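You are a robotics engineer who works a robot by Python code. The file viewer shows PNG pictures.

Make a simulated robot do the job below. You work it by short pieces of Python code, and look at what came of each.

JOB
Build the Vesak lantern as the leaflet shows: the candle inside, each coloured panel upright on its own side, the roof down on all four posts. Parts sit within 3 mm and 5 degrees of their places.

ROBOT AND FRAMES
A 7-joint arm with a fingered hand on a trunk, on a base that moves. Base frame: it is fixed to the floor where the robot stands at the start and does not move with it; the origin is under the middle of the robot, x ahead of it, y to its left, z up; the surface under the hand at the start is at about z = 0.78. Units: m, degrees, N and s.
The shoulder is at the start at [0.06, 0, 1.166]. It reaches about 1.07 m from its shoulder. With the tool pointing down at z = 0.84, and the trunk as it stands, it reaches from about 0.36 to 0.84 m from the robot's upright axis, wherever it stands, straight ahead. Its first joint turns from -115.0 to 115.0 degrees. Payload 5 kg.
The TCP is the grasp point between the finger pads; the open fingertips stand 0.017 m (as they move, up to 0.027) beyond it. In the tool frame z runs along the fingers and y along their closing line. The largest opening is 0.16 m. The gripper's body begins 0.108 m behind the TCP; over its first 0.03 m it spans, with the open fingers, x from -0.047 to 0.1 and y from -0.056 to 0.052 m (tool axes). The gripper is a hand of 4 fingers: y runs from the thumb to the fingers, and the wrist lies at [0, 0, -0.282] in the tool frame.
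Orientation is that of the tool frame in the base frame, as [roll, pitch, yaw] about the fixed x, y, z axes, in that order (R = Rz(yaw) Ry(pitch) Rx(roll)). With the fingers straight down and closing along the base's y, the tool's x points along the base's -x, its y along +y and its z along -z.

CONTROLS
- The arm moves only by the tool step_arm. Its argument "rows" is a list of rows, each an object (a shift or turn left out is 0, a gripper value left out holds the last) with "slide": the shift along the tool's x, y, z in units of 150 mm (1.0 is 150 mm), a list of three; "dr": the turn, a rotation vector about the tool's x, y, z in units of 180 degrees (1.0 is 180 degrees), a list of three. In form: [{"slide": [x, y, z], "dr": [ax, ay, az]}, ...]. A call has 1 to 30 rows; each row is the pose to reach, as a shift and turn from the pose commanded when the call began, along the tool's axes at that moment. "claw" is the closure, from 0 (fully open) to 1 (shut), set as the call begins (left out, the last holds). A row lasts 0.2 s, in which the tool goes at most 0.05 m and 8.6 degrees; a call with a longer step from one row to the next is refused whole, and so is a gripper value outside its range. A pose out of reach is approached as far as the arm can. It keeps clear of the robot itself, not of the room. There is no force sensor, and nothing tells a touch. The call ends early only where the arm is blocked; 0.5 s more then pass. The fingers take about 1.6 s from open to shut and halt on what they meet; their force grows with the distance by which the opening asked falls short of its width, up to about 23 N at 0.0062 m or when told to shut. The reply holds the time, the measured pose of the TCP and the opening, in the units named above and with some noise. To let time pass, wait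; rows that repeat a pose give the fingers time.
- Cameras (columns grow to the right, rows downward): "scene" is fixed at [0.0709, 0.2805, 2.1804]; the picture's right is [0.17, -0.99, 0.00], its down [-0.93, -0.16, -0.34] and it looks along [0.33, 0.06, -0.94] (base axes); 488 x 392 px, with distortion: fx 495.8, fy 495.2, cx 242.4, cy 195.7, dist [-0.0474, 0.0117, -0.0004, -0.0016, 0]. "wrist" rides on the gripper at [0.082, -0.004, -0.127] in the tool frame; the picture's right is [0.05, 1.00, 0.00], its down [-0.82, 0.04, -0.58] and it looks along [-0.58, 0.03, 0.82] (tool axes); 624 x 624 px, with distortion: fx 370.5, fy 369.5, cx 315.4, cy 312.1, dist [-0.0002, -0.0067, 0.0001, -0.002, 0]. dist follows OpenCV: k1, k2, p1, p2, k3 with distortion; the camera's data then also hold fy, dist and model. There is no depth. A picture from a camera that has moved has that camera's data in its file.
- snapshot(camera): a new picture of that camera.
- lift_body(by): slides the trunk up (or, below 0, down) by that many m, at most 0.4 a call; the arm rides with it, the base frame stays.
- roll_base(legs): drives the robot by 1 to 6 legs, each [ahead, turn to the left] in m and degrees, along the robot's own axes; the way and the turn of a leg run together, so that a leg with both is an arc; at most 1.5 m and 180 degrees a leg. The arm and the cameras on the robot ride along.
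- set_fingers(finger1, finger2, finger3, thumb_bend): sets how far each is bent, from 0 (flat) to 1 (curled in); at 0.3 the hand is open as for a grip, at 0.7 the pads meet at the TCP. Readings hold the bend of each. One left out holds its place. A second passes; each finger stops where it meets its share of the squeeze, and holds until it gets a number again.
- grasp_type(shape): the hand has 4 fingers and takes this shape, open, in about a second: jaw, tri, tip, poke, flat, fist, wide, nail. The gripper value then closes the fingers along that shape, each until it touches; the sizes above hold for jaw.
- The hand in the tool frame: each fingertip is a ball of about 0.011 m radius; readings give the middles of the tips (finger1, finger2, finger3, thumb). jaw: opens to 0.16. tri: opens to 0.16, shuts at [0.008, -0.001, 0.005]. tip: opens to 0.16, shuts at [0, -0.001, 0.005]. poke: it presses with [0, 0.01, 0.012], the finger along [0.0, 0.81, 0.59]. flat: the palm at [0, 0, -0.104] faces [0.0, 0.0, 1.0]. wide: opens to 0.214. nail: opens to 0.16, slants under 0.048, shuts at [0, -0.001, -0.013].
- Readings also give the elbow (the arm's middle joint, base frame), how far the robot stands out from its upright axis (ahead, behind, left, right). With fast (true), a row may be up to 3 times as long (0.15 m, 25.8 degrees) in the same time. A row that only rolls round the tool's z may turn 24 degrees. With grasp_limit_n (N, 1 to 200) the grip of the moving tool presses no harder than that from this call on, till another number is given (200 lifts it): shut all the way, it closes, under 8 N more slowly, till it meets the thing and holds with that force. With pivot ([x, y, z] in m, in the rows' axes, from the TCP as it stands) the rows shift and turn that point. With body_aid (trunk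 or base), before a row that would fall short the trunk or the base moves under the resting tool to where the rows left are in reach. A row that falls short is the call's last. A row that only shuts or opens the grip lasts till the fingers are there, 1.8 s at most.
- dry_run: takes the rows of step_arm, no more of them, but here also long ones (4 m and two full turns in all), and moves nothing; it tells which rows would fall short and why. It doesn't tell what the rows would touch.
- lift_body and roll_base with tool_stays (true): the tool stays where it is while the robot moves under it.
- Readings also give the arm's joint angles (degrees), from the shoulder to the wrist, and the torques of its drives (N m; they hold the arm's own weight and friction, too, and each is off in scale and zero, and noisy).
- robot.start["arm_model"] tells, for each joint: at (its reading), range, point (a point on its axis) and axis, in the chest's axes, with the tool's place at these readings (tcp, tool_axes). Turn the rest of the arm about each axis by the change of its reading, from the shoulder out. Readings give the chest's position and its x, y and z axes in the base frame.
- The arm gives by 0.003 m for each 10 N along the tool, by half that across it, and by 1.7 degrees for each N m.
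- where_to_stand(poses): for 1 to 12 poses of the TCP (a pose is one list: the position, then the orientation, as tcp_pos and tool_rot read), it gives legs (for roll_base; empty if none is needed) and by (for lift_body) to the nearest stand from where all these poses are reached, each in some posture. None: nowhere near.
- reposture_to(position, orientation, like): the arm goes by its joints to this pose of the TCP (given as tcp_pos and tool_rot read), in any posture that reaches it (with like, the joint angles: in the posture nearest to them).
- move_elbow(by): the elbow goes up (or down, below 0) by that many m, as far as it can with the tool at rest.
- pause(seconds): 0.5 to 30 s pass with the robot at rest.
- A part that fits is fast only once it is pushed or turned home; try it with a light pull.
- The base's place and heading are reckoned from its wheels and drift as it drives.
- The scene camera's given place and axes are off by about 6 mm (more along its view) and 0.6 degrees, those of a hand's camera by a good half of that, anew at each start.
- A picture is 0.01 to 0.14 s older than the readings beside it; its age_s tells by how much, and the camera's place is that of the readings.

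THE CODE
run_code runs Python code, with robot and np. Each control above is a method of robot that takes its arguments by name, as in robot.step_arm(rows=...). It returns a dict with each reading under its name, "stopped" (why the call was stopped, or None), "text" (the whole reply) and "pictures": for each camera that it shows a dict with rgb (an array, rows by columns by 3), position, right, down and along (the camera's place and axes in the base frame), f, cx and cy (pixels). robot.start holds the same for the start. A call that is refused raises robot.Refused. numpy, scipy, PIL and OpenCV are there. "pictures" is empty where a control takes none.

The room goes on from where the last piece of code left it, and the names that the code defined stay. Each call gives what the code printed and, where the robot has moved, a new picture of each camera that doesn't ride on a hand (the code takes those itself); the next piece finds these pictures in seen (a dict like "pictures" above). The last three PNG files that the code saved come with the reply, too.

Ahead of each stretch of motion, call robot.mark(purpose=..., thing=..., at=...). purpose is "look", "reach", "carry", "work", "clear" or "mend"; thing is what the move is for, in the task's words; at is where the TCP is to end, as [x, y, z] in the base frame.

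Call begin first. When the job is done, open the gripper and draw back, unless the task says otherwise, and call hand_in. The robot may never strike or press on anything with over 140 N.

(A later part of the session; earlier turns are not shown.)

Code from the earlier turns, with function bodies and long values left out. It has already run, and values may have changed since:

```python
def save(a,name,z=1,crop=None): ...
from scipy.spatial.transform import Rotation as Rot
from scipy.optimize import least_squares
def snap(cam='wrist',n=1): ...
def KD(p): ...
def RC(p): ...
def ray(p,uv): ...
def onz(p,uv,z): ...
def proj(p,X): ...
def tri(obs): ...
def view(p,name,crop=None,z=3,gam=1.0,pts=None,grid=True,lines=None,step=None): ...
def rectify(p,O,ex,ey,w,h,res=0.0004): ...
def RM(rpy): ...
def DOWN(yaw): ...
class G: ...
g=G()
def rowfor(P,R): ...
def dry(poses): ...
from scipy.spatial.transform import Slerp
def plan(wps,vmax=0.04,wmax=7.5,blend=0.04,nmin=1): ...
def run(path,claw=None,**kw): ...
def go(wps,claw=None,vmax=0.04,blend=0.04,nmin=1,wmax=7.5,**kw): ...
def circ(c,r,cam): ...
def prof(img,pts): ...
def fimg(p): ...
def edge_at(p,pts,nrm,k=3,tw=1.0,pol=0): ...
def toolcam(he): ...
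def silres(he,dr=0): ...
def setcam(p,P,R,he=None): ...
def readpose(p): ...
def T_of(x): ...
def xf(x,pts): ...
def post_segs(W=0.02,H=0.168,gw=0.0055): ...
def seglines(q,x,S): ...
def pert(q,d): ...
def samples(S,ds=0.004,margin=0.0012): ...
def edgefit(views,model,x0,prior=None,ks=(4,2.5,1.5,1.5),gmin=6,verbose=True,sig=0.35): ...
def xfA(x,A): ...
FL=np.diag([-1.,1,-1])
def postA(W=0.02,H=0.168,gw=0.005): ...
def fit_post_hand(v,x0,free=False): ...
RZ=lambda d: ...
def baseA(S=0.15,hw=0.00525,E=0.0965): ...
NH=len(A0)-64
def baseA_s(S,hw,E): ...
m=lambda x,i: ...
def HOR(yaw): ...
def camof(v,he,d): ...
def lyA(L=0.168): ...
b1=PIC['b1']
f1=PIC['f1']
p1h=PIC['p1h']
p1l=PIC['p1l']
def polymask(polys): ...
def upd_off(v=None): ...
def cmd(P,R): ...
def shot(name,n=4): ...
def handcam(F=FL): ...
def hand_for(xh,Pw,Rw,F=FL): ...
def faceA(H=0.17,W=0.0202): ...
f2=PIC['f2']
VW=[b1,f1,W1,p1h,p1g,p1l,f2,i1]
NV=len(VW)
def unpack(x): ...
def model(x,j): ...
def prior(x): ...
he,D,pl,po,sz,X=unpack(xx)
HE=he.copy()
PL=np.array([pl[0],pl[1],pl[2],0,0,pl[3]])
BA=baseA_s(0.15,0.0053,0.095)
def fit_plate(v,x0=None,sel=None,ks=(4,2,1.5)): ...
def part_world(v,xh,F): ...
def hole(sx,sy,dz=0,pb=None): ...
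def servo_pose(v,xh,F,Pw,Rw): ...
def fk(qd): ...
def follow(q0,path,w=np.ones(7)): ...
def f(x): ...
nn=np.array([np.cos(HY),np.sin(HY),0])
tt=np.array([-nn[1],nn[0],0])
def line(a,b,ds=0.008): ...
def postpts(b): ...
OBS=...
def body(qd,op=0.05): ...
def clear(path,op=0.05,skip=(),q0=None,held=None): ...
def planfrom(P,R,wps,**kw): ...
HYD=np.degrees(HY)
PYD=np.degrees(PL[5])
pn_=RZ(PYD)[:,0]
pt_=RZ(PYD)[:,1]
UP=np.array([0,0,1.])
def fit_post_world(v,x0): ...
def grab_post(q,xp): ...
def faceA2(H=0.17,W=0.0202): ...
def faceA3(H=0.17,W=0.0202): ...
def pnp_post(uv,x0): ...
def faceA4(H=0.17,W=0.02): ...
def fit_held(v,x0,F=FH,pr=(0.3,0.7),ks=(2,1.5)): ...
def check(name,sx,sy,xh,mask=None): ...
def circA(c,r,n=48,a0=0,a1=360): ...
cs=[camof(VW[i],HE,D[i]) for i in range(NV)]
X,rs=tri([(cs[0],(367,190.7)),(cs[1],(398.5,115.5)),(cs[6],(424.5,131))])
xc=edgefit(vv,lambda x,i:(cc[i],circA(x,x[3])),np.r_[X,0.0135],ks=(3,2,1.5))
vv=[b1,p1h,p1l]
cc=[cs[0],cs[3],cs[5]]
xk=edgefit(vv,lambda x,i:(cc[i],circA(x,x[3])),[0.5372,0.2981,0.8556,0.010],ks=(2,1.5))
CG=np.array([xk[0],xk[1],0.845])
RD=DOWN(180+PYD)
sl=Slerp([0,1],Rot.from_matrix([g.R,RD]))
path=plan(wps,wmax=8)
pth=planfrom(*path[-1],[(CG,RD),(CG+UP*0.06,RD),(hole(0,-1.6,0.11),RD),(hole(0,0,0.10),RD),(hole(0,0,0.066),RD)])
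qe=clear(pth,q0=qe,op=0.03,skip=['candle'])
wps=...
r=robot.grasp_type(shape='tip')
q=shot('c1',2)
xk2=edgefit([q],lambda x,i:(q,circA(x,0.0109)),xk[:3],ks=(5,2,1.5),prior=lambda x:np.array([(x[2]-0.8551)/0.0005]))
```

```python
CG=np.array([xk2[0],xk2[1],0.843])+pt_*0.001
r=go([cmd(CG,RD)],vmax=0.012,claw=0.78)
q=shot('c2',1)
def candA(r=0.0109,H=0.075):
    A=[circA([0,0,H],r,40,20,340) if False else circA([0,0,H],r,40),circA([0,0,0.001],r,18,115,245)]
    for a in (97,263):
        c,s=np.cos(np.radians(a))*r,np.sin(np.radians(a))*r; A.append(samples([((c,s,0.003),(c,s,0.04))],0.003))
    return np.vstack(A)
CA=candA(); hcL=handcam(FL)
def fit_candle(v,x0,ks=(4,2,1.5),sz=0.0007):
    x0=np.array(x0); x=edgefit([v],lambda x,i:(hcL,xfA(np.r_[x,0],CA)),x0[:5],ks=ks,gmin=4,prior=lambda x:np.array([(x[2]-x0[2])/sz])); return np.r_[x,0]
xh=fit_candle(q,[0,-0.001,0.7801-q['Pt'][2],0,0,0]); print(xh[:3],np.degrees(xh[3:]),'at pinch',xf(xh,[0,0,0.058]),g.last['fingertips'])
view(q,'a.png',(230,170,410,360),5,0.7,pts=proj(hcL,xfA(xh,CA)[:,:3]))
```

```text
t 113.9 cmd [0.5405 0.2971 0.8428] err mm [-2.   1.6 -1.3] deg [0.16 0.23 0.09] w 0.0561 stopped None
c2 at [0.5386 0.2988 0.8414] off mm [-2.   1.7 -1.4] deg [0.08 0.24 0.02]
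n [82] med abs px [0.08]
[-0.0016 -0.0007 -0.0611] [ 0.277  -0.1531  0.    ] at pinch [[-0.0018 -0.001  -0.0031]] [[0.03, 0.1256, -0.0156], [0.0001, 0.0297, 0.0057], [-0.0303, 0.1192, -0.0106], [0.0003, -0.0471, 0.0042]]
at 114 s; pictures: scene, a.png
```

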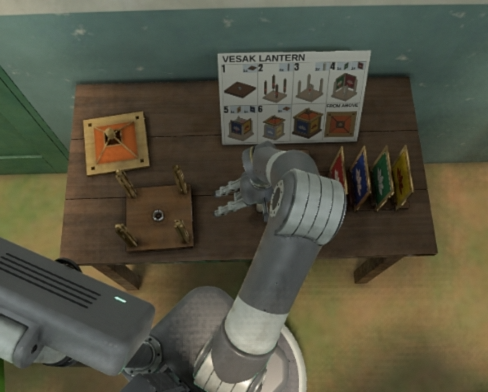

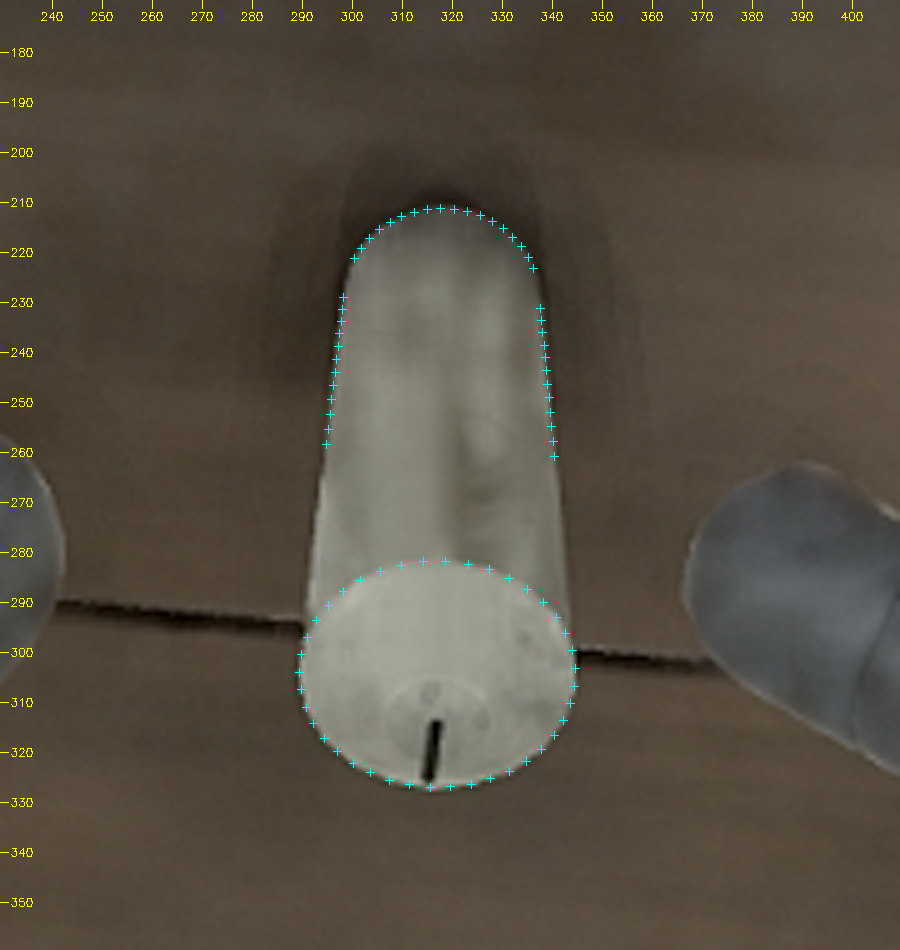

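```python
print(g.last['text'])
q2=snap('wrist',1)
view(q2,'a.png',None,2,0.7)
S=snap('scene',4); view(S,'b.png',(150,120,370,260),6,0.7)
```

```text
time_s: 113.9
tcp_pos: [0.5385, 0.2987, 0.8415]
tool_rot: [-179.8, -0.1, -166.2]
gripper_width: 0.0561
shape: tip
bend: [0.02, 0.6, 0.05, 0.53]
fingertips: [[0.03, 0.1256, -0.0156], [0.0001, 0.0297, 0.0057], [-0.0303, 0.1192, -0.0106], [0.0003, -0.0471, 0.0042]]
joint angles: [-13.6, 38.3, 25.8, 119.6, -42.8, 34.0, -83.1]
joint torques: [1.17, -30.91, 2.29, -8.02, 0.42, 0.0, 0.11]
elbow: [0.3338, 0.2126, 1.4482]
joints allow a turn about the tool's z of: [360.0, -100.0]
trunk travel left (down, up): [-0.775, 0.215]
robot x, y, heading: [0.0313, 0.33, -35.4]
stands out: [0.511, 0.302, 0.386, 0.345]
chest position: [0.0316, 0.3335, 1.169]
chest axes: [[0.8136, -0.5814, 0.0], [0.5814, 0.8136, -0.0001], [0.0001, 0.0001, 1.0]]
at 114 s; pictures: a.png, b.png
```

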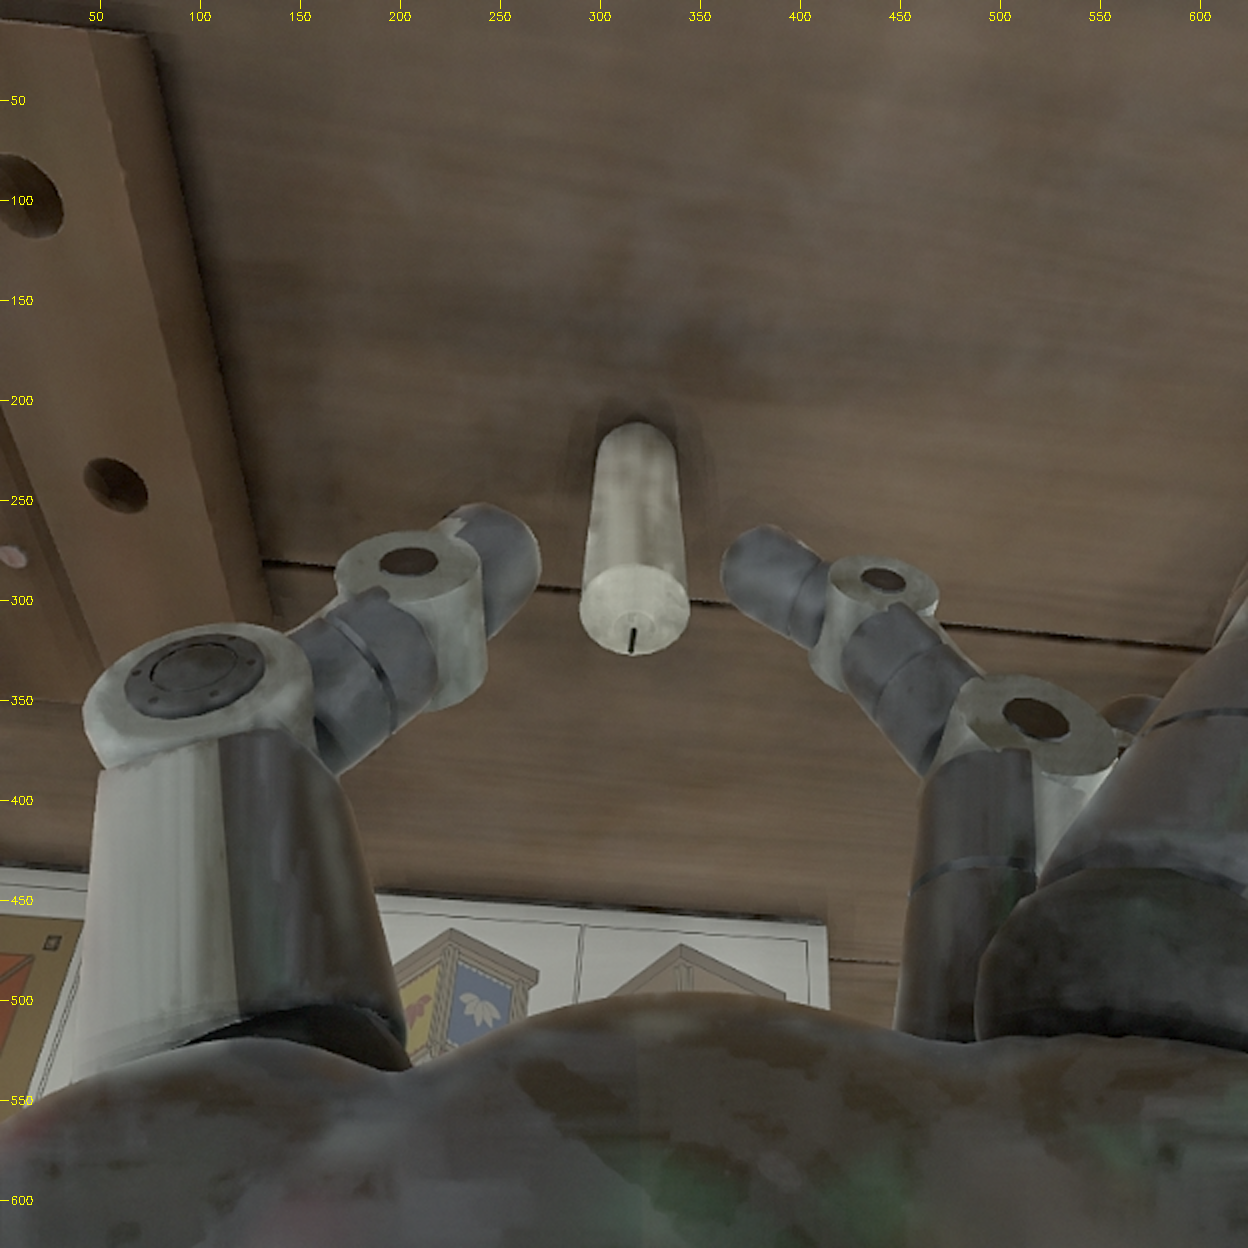

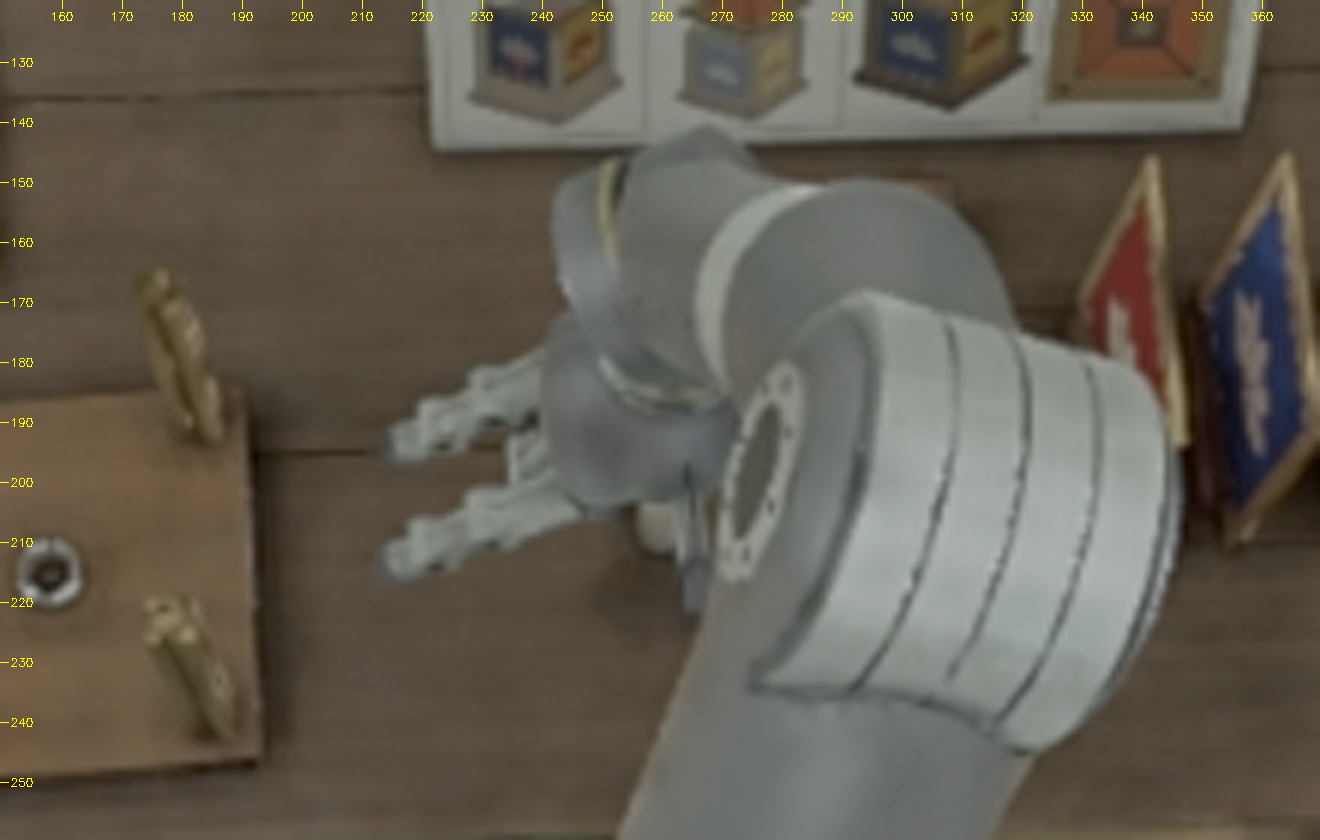

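```python
pts=[(-.01,-.01,0),(-.01,.01,0),(-.01,-.01,.17),(-.01,.01,.17),(.01,-.01,.17),(.01,.01,.17)]
uv=np.array([(296.3,169.6),(323.3,171.8),(288,294.3),(342.7,298.5),(285,336.5),(336.5,339.5)])
o=least_squares(lambda x:np.r_[(proj(hcL,xf(x,pts))-uv).ravel(),(x[2]+0.1498)/0.0008*0.4],[0,0,-0.15,0,0,0],x_scale=1e-3); print(o.x[:3],np.degrees(o.x[3:]),xf(o.x,[0,0,0.145]))
xpin=xf(o.x,[0,0,0.145])[0,0]
d=(-0.0018-xpin*0.5); print(d)
P=g.P+pn_*d+UP*0.0005
r=run([(P,g.R)]*2)
r=run([(P,g.R)],claw=1.0,grasp_limit_n=5); print(r['fingertips'],r['bend'])
r=run([(P,g.R)]*2); print(r['fingertips'],r['bend'])
q=shot('c3',1); xh=fit_candle(q,xh+[-d,0,0,0,0,0]); print(xh[:3],np.degrees(xh[3:]),'at pinch',xf(xh,[0,0,0.057]))
view(q,'a.png',(230,170,410,360),5,0.7,pts=proj(hcL,xfA(xh,CA)[:,:3]))
```

```text
[ 0.0003 -0.0074 -0.1489] [-1.6656 -0.3615 -2.2941] [[-0.0006 -0.0032 -0.0039]]
-0.0014872486269684486
t 115.2 cmd [0.5391 0.2968 0.8433] err mm [-2.3  3.6 -0.9] deg [ 0.06  0.2  -0.01] w 0.0343 stopped None
t 116.7 cmd [0.5391 0.2968 0.8433] err mm [-2.2  3.6 -1. ] deg [ 0.06  0.2  -0.01] w 0.0179 stopped None
[[0.0297, 0.1137, -0.0055], [0.0001, 0.0189, 0.0062], [-0.0303, 0.114, -0.0047], [0.0003, -0.0212, 0.0039]] [0.11, 0.66, 0.1, 0.65]
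t 117.6 cmd [0.5391 0.2968 0.8433] err mm [-2.2  3.6 -1. ] deg [ 0.06  0.2  -0.01] w 0.0179 stopped None
[[0.0301, 0.1048, -0.0004], [0.0001, 0.0189, 0.0062], [-0.0295, 0.107, -0.0011], [0.0003, -0.0212, 0.0039]] [0.18, 0.66, 0.15, 0.65]
c3 at [0.5373 0.2988 0.8426] off mm [-1.8  2.1 -0.7] deg [ 0.1   0.22 -0.01]
n [80] med abs px [0.16]
[-0.0002 -0.0013 -0.0607] [-1.5279 -0.2178  0.    ] at pinch [[-0.0004  0.0003 -0.0037]]
at 118 s; pictures: scene, a.png
```

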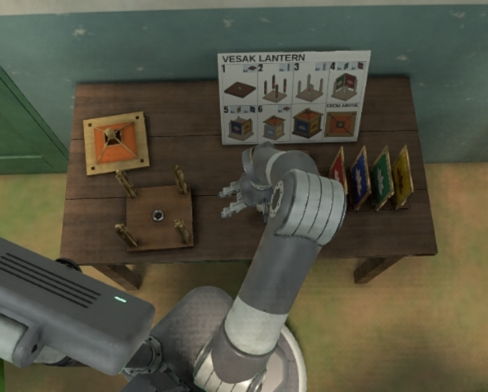

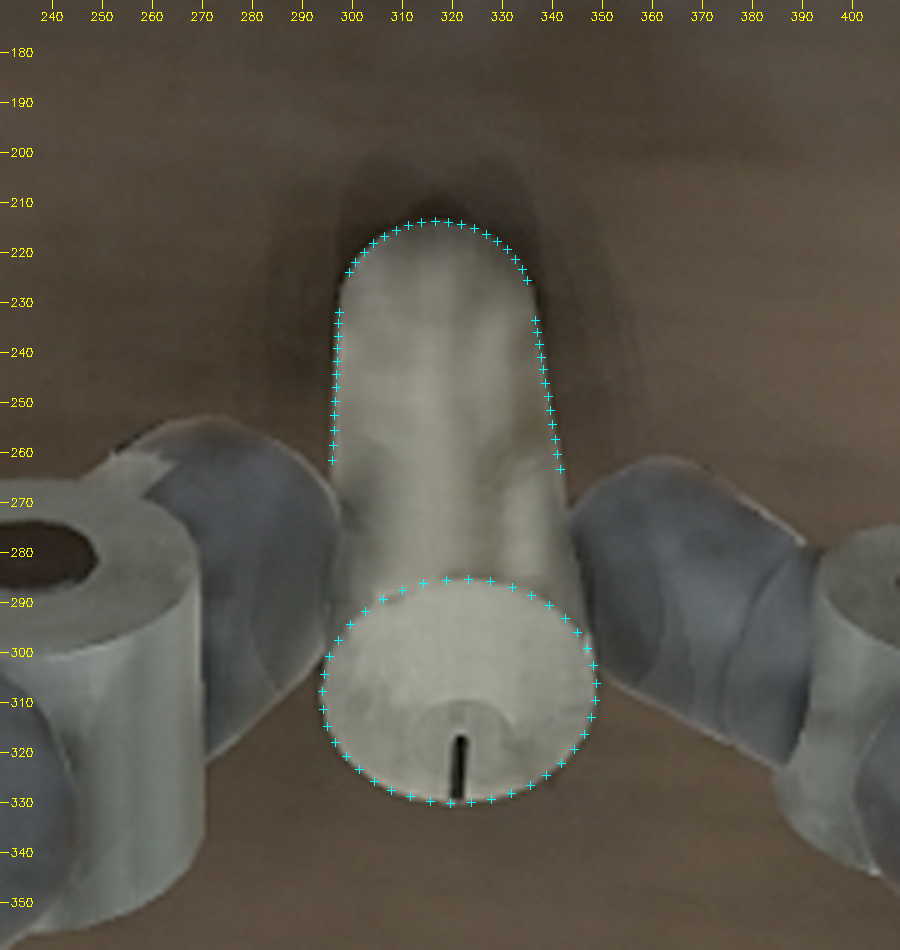

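```python
robot.mark(purpose='carry',thing='candle',at=(hole(0,0,0.062)).round(3).tolist())
r=run([(g.P+UP*0.003,g.R)]*2); print(r['fingertips'],r['bend'])
for k in range(3):
    q=shot('c4%d'%k,1); xh=fit_candle(q,xh,sz=0.003); print(xh[:3],np.degrees(xh[3:]).round(1),'at pinch',xf(xh,[0,0,0.057]))
    r=robot.pause(seconds=1.0); g.last=r; print(r['time_s'],r['gripper_width'],r['fingertips'],r['bend'])
q=shot('c5',1); xh=fit_candle(q,xh,sz=0.003); print(xh[:3],np.degrees(xh[3:]).round(1),'at pinch',xf(xh,[0,0,0.057]))
view(q,'a.png',(150,150,550,450),3,0.7,pts=proj(hcL,xfA(xh,CA)[:,:3]))
```

```text
t 118.1 cmd [0.5391 0.2968 0.8463] err mm [-3.3  2.1 -1.1] deg [0.06 0.2  0.19] w 0.0179 stopped None
[[0.0299, 0.1019, 0.0015], [0.0001, 0.0189, 0.0062], [-0.0295, 0.107, -0.0011], [0.0003, -0.0212, 0.0039]] [0.21, 0.66, 0.15, 0.65]
c40 at [0.5367 0.2987 0.8447] off mm [-2.4  2.  -1.6] deg [0.03 0.2  0.13]
n [80] med abs px [0.17]
[-0.0002 -0.0013 -0.0607] [-1.5 -0.2  0. ] at pinch [[-0.0005  0.0003 -0.0037]]
119.1 0.0179 [[0.0299, 0.1019, 0.0015], [0.0001, 0.0189, 0.0062], [-0.0295, 0.107, -0.0011], [0.0003, -0.0212, 0.0039]] [0.21, 0.66, 0.15, 0.65]
c41 at [0.5369 0.2986 0.8445] off mm [-2.2  1.9 -1.8] deg [0.01 0.25 0.02]
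n [80] med abs px [0.15]
[-0.0002 -0.0013 -0.0607] [-1.5 -0.2  0. ] at pinch [[-0.0005  0.0003 -0.0037]]
120.1 0.0179 [[0.0299, 0.1019, 0.0015], [0.0001, 0.0189, 0.0062], [-0.0295, 0.107, -0.0011], [0.0003, -0.0212, 0.0039]] [0.21, 0.66, 0.15, 0.65]
c42 at [0.5369 0.2986 0.8445] off mm [-2.2  1.9 -1.8] deg [0.02 0.25 0.02]
n [80] med abs px [0.16]
[-0.0002 -0.0013 -0.0607] [-1.5 -0.2  0. ] at pinch [[-0.0004  0.0003 -0.0037]]
121.1 0.0179 [[0.0299, 0.1019, 0.0015], [0.0001, 0.0189, 0.0062], [-0.0295, 0.107, -0.0011], [0.0003, -0.0212, 0.0039]] [0.21, 0.66, 0.15, 0.65]
c5 at [0.5369 0.2986 0.8445] off mm [-2.2  1.9 -1.8] deg [0.03 0.2  0.07]
n [80] med abs px [0.16]
[-0.0002 -0.0013 -0.0607] [-1.5 -0.2  0. ] at pinch [[-0.0004  0.0003 -0.0037]]
at 121 s; pictures: scene, a.png
```

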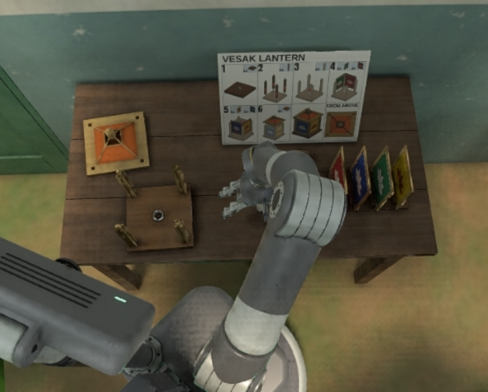

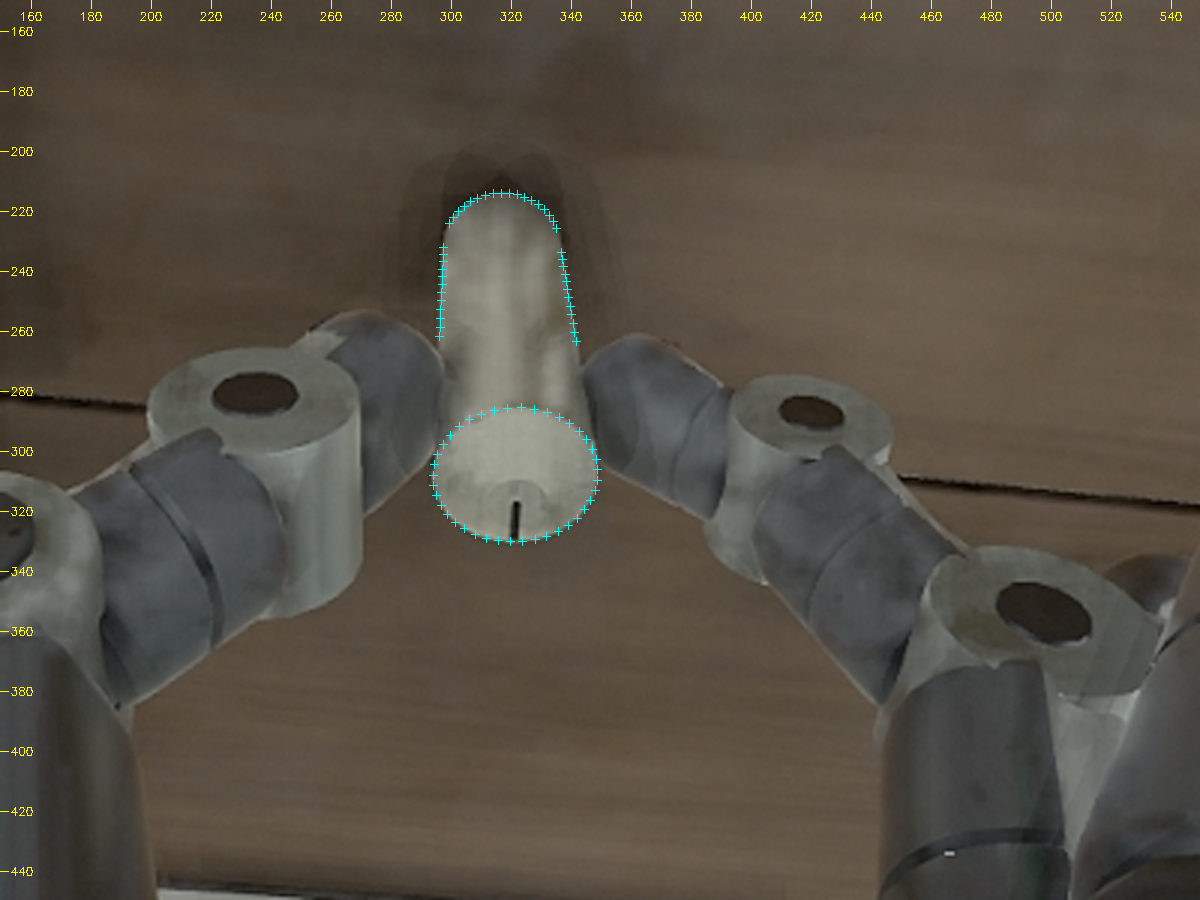

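```python
CUP=hole(0,0,0)+[0,0.0003,0]
RWc=RZ(PYD)
tgt=cmd(*hand_for(xh,CUP+UP*0.026,RWc))
a=tgt[0]-pt_*0.25; a[2]=0.925; b=tgt[0].copy(); b[2]=0.925
wps=[(g.P+UP*0.045,g.R),(a,tgt[1]),(b,tgt[1]),tgt]
path=plan(wps,vmax=0.03); qe=clear(path,op=0.022,skip=['candle'])
r=run(path); print(r['fingertips'],r['bend'])
q=shot('c6',2); xh=fit_candle(q,xh,sz=0.001); print(xh[:3],np.degrees(xh[3:]).round(1))
view(q,'a.png',None,2,0.7,pts=np.vstack([proj(hcL,xfA(xh,CA)[::3,:3]),proj(q,xfA(PL,BA)[NH:,:3])]))
view(q,'b.png',(270,170,370,270),10,0.7,pts=np.vstack([proj(q,circA(CUP+UP*0.0179,0.0139,24)[:,:3]),proj(hcL,xfA(xh,CA)[::2,:3])]))
Pw,Rw=part_world(q,xh,FL); print((Pw-CUP)*1000,Rw[:,2])
```

```text
15 rows; {'FL': (0.021, 'fing', 13), 'cup': (0.049, 'fing', 14), 'NL': (0.029, 'fing', 14), 'NR': (0.022, 'fing', 9), 'FR': (0.019, 'fing', 8), 'table': (0.049, 'fing', 0), 'axis': (0.367, 7)}
  end q [-43.  35.  33. 117. -41.  42. -54.] elbow [0.322 0.352 1.466] limit margin [ 69.  45. 110.  24. 122. 119.  82.]
t 124.7 cmd [0.4613 0.5825 0.8905] err mm [-1.5  1.1  0.7] deg [0.32 0.17 0.12] w 0.0179 stopped None
[[0.0304, 0.101, 0.0011], [0.0001, 0.0189, 0.0062], [-0.0295, 0.107, -0.0011], [0.0003, -0.0212, 0.0039]] [0.21, 0.66, 0.15, 0.65]
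c6 at [0.4605 0.5833 0.8916] off mm [-0.8  0.8  1. ] deg [0.3  0.14 0.1 ]
n [78] med abs px [0.14]
[-0.0002 -0.0013 -0.0607] [-1.7 -0.1  0. ]
[ 1.6073 -0.8161 28.7938] [-0.0008 -0.0019  1.    ]
at 125 s; pictures: scene, a.png, b.png
```

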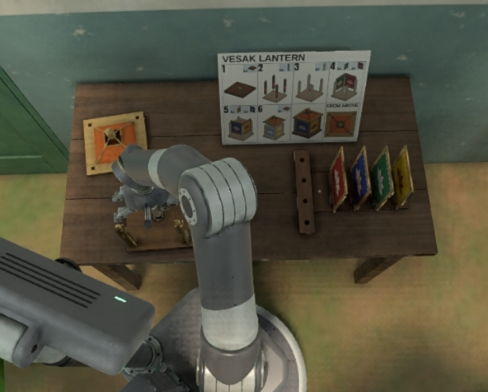

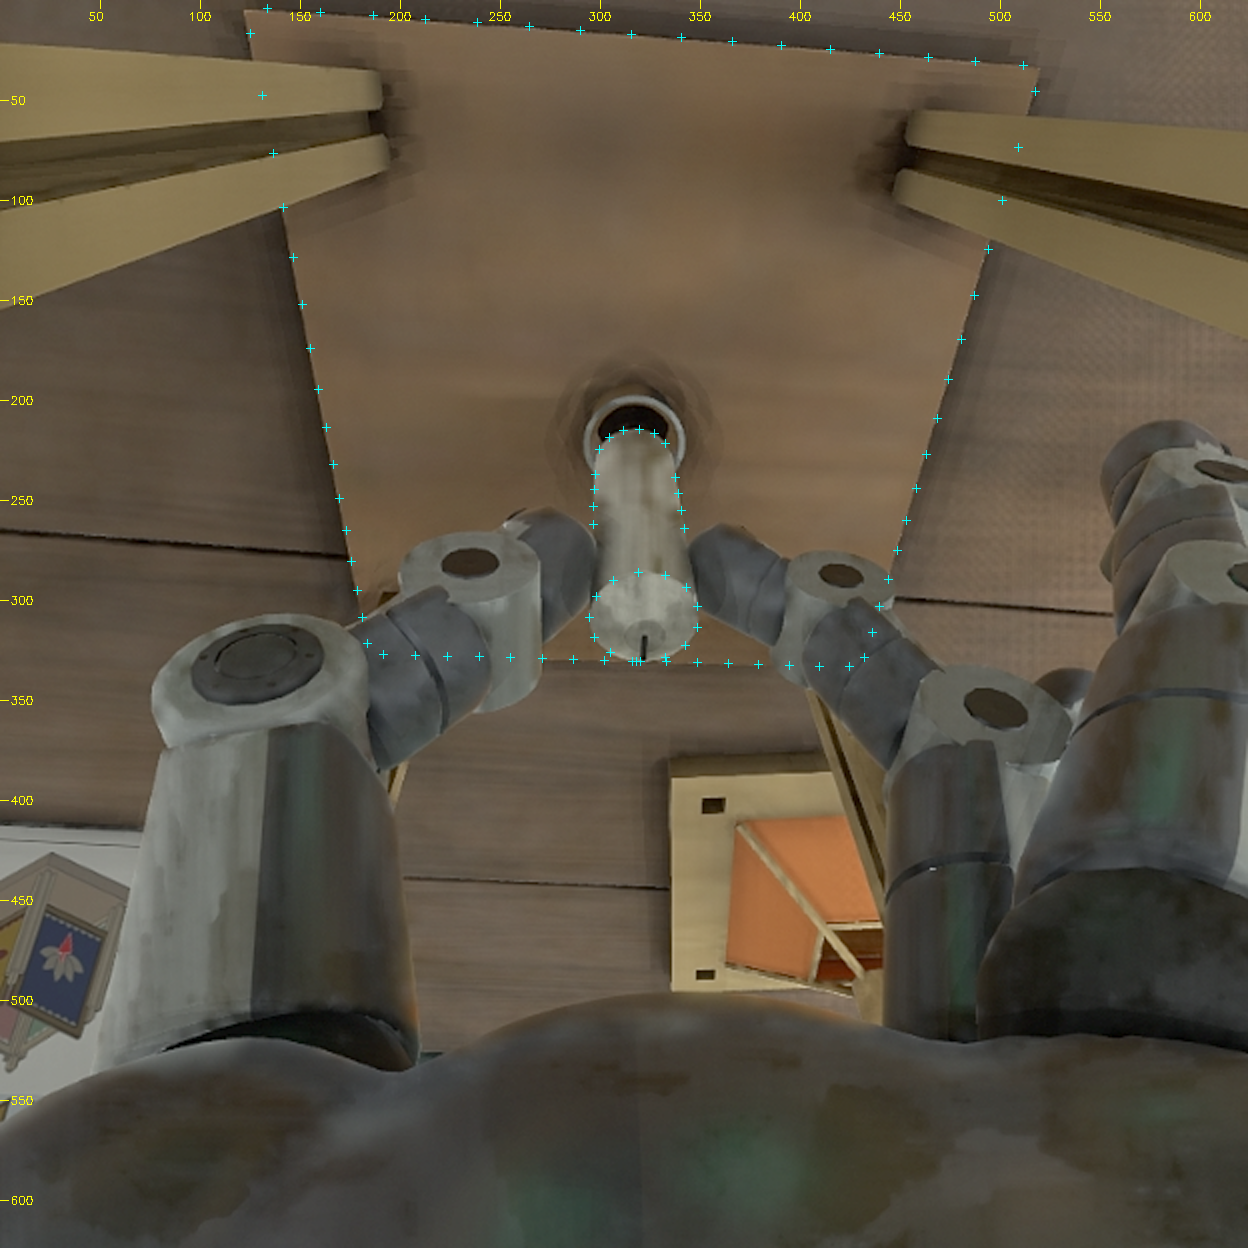

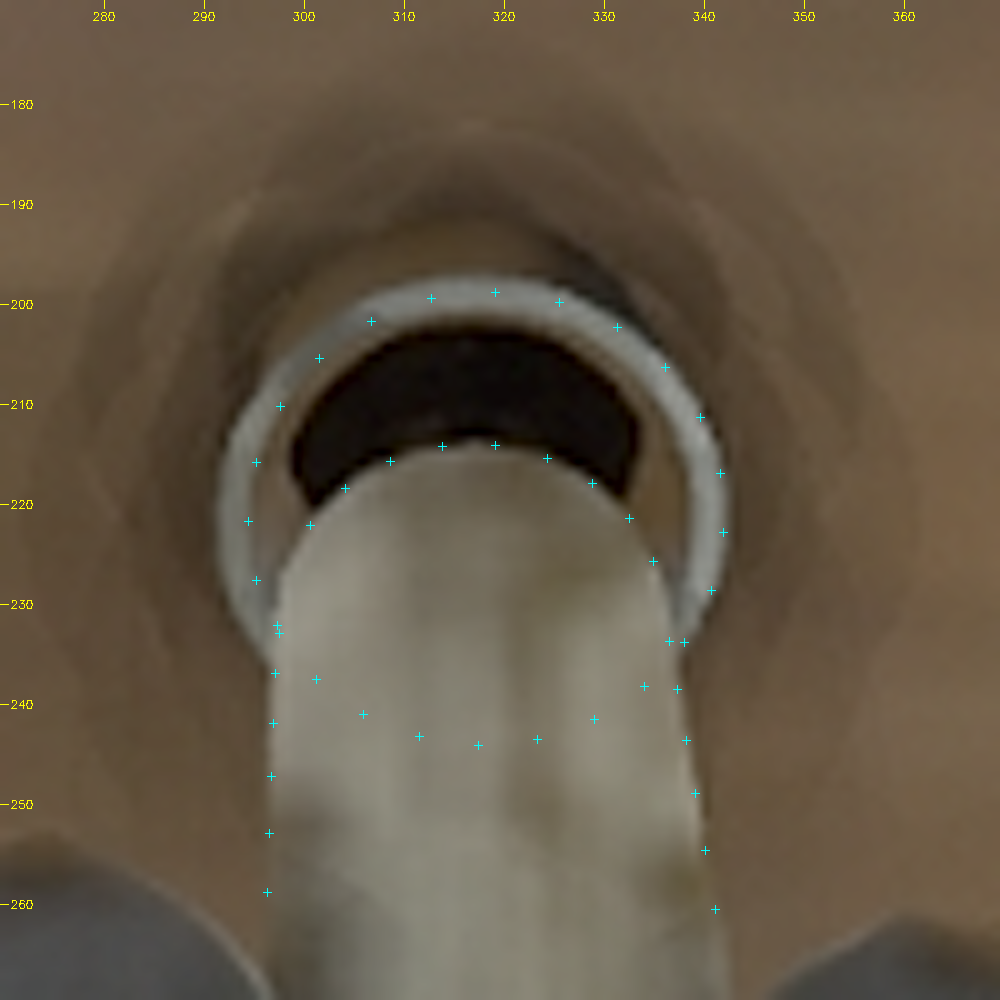

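```python
q['mask']=polymask([[(0,15),(200,30),(200,90),(0,165)],[(440,50),(624,60),(624,180),(440,100)],[(0,280),(205,270),(255,250),(350,255),(450,280),(480,340),(400,345),(290,320),(265,350),(0,400)]])
pb=fit_plate(q,sel=lambda A:np.arange(len(A))>=NH); del q['mask']; print((pb[:3]-PL[:3])*1000)
xr=edgefit([q],lambda x,i:(q,circA([x[0],x[1],x[2]],x[3],30,75,300)),np.r_[pb[:2],0.8185,0.015],ks=(1.5,1.2),prior=lambda x:np.array([(x[2]-0.8185)/0.0015])); print('rim',xr,(xr[:3]-pb[:3])*1000)
cupc=(pb[:3]+np.r_[xr[:2],pb[2]])/2
print('foot-cup',(Pw-cupc)*1000)
r=go([servo_pose(q,xh,FL,cupc+UP*0.0195,RWc),servo_pose(q,xh,FL,cupc-UP*0.002,RWc)],vmax=0.005,blend=0.003)
print(r['joint torques'],r['fingertips'])
q=shot('c7',2); xh2=fit_candle(q,xh,sz=0.002); print(xh2[:3],np.degrees(xh2[3:]).round(1))
Pw,Rw=part_world(q,xh2,FL); print((Pw-cupc)*1000,Rw[:,2])
view(q,'b.png',(250,170,390,340),7,0.7,pts=proj(hcL,xfA(xh2,CA)[::2,:3]))
```

```text
n [38] med abs px [0.12]
[ 0.4267 -0.4382  0.3131]
n [30] med abs px [0.05]
rim [0.4594 0.584  0.8185 0.0149] [ 0.4048  0.1231 16.1684]
foot-cup [ 0.9782 -0.1395 28.4807]
t 126.8 cmd [0.4604 0.5827 0.8601] err mm [-0.6  2.   2.7] deg [0.45 0.02 0.15] w 0.0187 stopped None
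[1.18, -26.6, 3.41, -8.02, 0.46, -0.33, 0.18] [[0.0304, 0.101, 0.0011], [0.0001, 0.0189, 0.0062], [-0.0295, 0.107, -0.0011], [0.0003, -0.0212, 0.0039]]
c7 at [0.4596 0.5845 0.8625] off mm [-0.8  1.8  2.4] deg [ 0.44 -0.    0.13]
n [71] med abs px [0.23]
[ 0.0011 -0.0013 -0.0598] [-1.7 -0.7  0. ]
[1.3841 1.4188 0.2881] [-0.0113 -0.0048  0.9999]
at 127 s; pictures: scene, b.png
```

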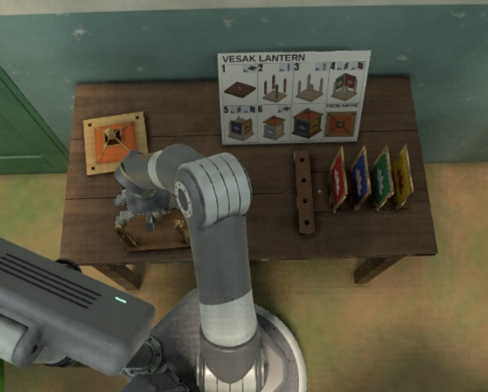

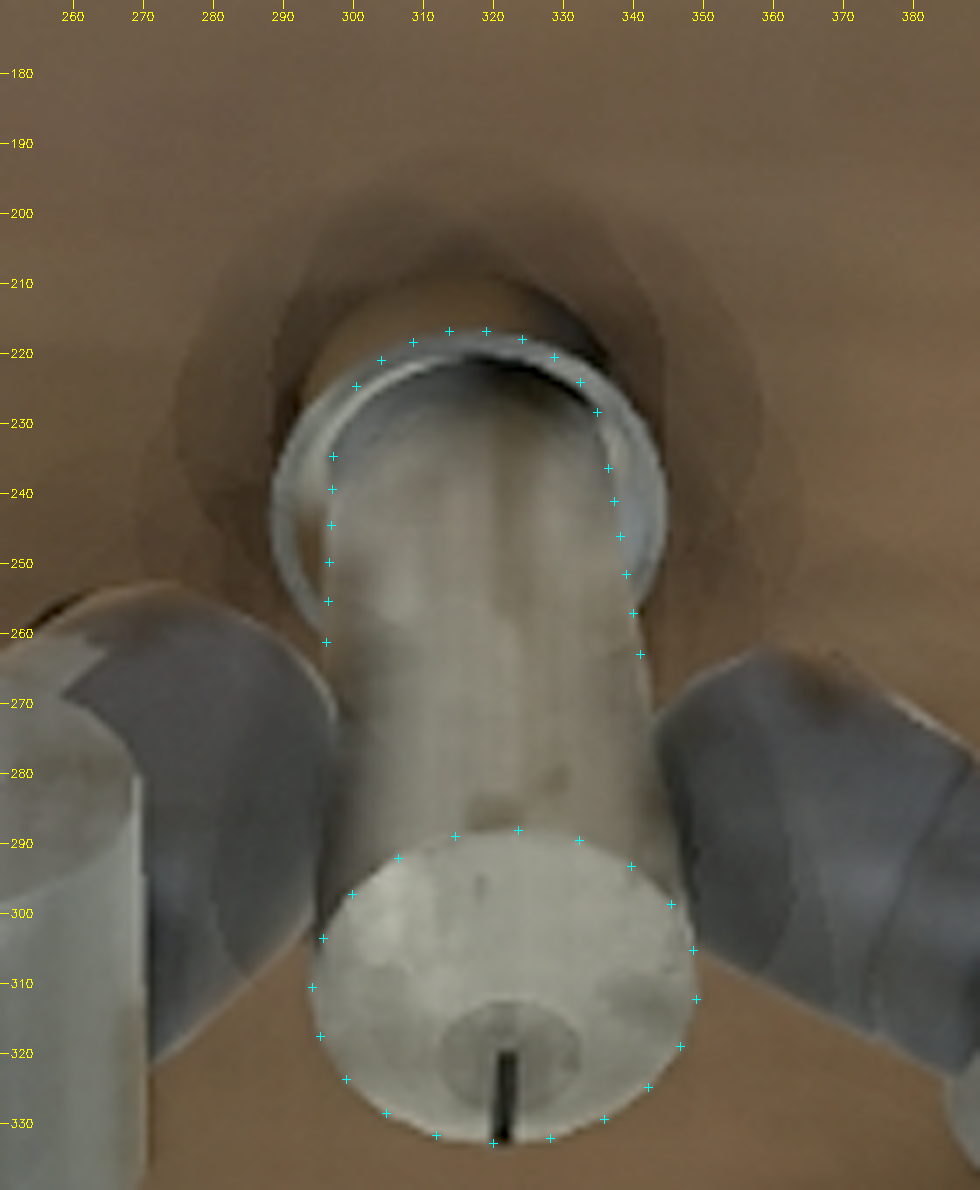

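```python
del OBS['candle']; OBS['candle']=line(CUP,CUP+UP*0.085)
robot.mark(purpose='clear',thing='candle',at=(g.P*[1,1,0]+UP*1.04).round(3).tolist())
r=run([(g.P+UP*0.002,g.R)]*2,claw=0.7); print(r['fingertips'])
q=snap('wrist',1); view(q,'b.png',(230,170,410,360),4,0.7)
g.off=np.array([-0.0018,0.0015,0.0]); g.offR=Rot.from_rotvec(np.radians([0.2,0.15,0.05])).as_matrix()
r=go([cmd(CUP*[1,1,0]+UP*1.04,RD)]); print(r['fingertips'])
q=shot('c8',3); view(q,'c.png',(150,0,500,350),3,0.7)
r=robot.grasp_type(shape='jaw'); g.last=r
GREEN=np.array([0.5929,-0.0458,0.9545])+nn*(0.069-0.0115)
robot.mark(purpose='reach',thing='green panel',at=(GREEN-UP*0.003).round(3).tolist())
GP=np.r_[0,-0.001-0.158*np.sin(np.radians(3)),-0.163,np.radians([-3,0,0])]   # panel (bottom centre) in the hand
P,R=hand_for(GP,GREEN-UP*0.166+UP*0.05,RZ(HYD))
path=plan([(P+UP*0.045+tt*0.05,R),cmd(P,R)],vmax=0.045); clear(path,op=0.03)
r=run(path,claw=0.875,grasp_limit_n=10); print(r['fingertips'])
q=shot('g1',3)
view(q,'a.png',None,2,0.7)
```

```text
t 127.7 cmd [0.4604 0.5827 0.8621] err mm [-2.   2.2  0.3] deg [0.43 0.12 0.15] w 0.0394 stopped None
[[0.0299, 0.1106, -0.0044], [0.0001, 0.0301, 0.0063], [-0.0303, 0.1152, -0.0066], [-0.0005, -0.0318, 0.004]]
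t 129.7 cmd [0.4603 0.5831 1.04  ] err mm [-2.1  1.5  2.2] deg [0.3  0.17 0.  ] w 0.0476 stopped None
[[0.0297, 0.119, -0.0102], [-0.0003, 0.0342, 0.0055], [-0.0308, 0.1244, -0.0156], [0.0, -0.0377, 0.0036]]
c8 at [0.4588 0.5842 1.0418] off mm [-1.6  1.1  1.8] deg [ 0.24  0.23 -0.02]
17 rows; {'blue': (0.042, 'fing', 16), 'green': (0.03, 'fing', 16), 'yellow': (0.034, 'fing', 16), 'NR': (0.048, 'fing', 2), 'FR': (0.042, 'fing', 2), 'axis': (0.443, 3)}
  end q [   9.   46.   23.   72.  -38.   79. -145.] elbow [0.307 0.094 1.409] limit margin [ 78.  32. 104.  30. 126.  84.  27.]
t 134.4 cmd [ 0.6508 -0.0351  1.    ] err mm [-2.1  0.5 -4.7] deg [0.14 0.21 0.17] w 0.0197 stopped None
[[0.0296, 0.02, 0.0056], [-0.0003, 0.0197, 0.0064], [-0.0306, 0.0204, 0.0056], [0.0005, -0.0225, 0.004]]
g1 at [ 0.6497 -0.0342  0.9948] off mm [-1.1  0.9 -5.2] deg [0.09 0.18 0.2 ]
at 134 s; pictures: scene, b.png, c.png, a.png
```

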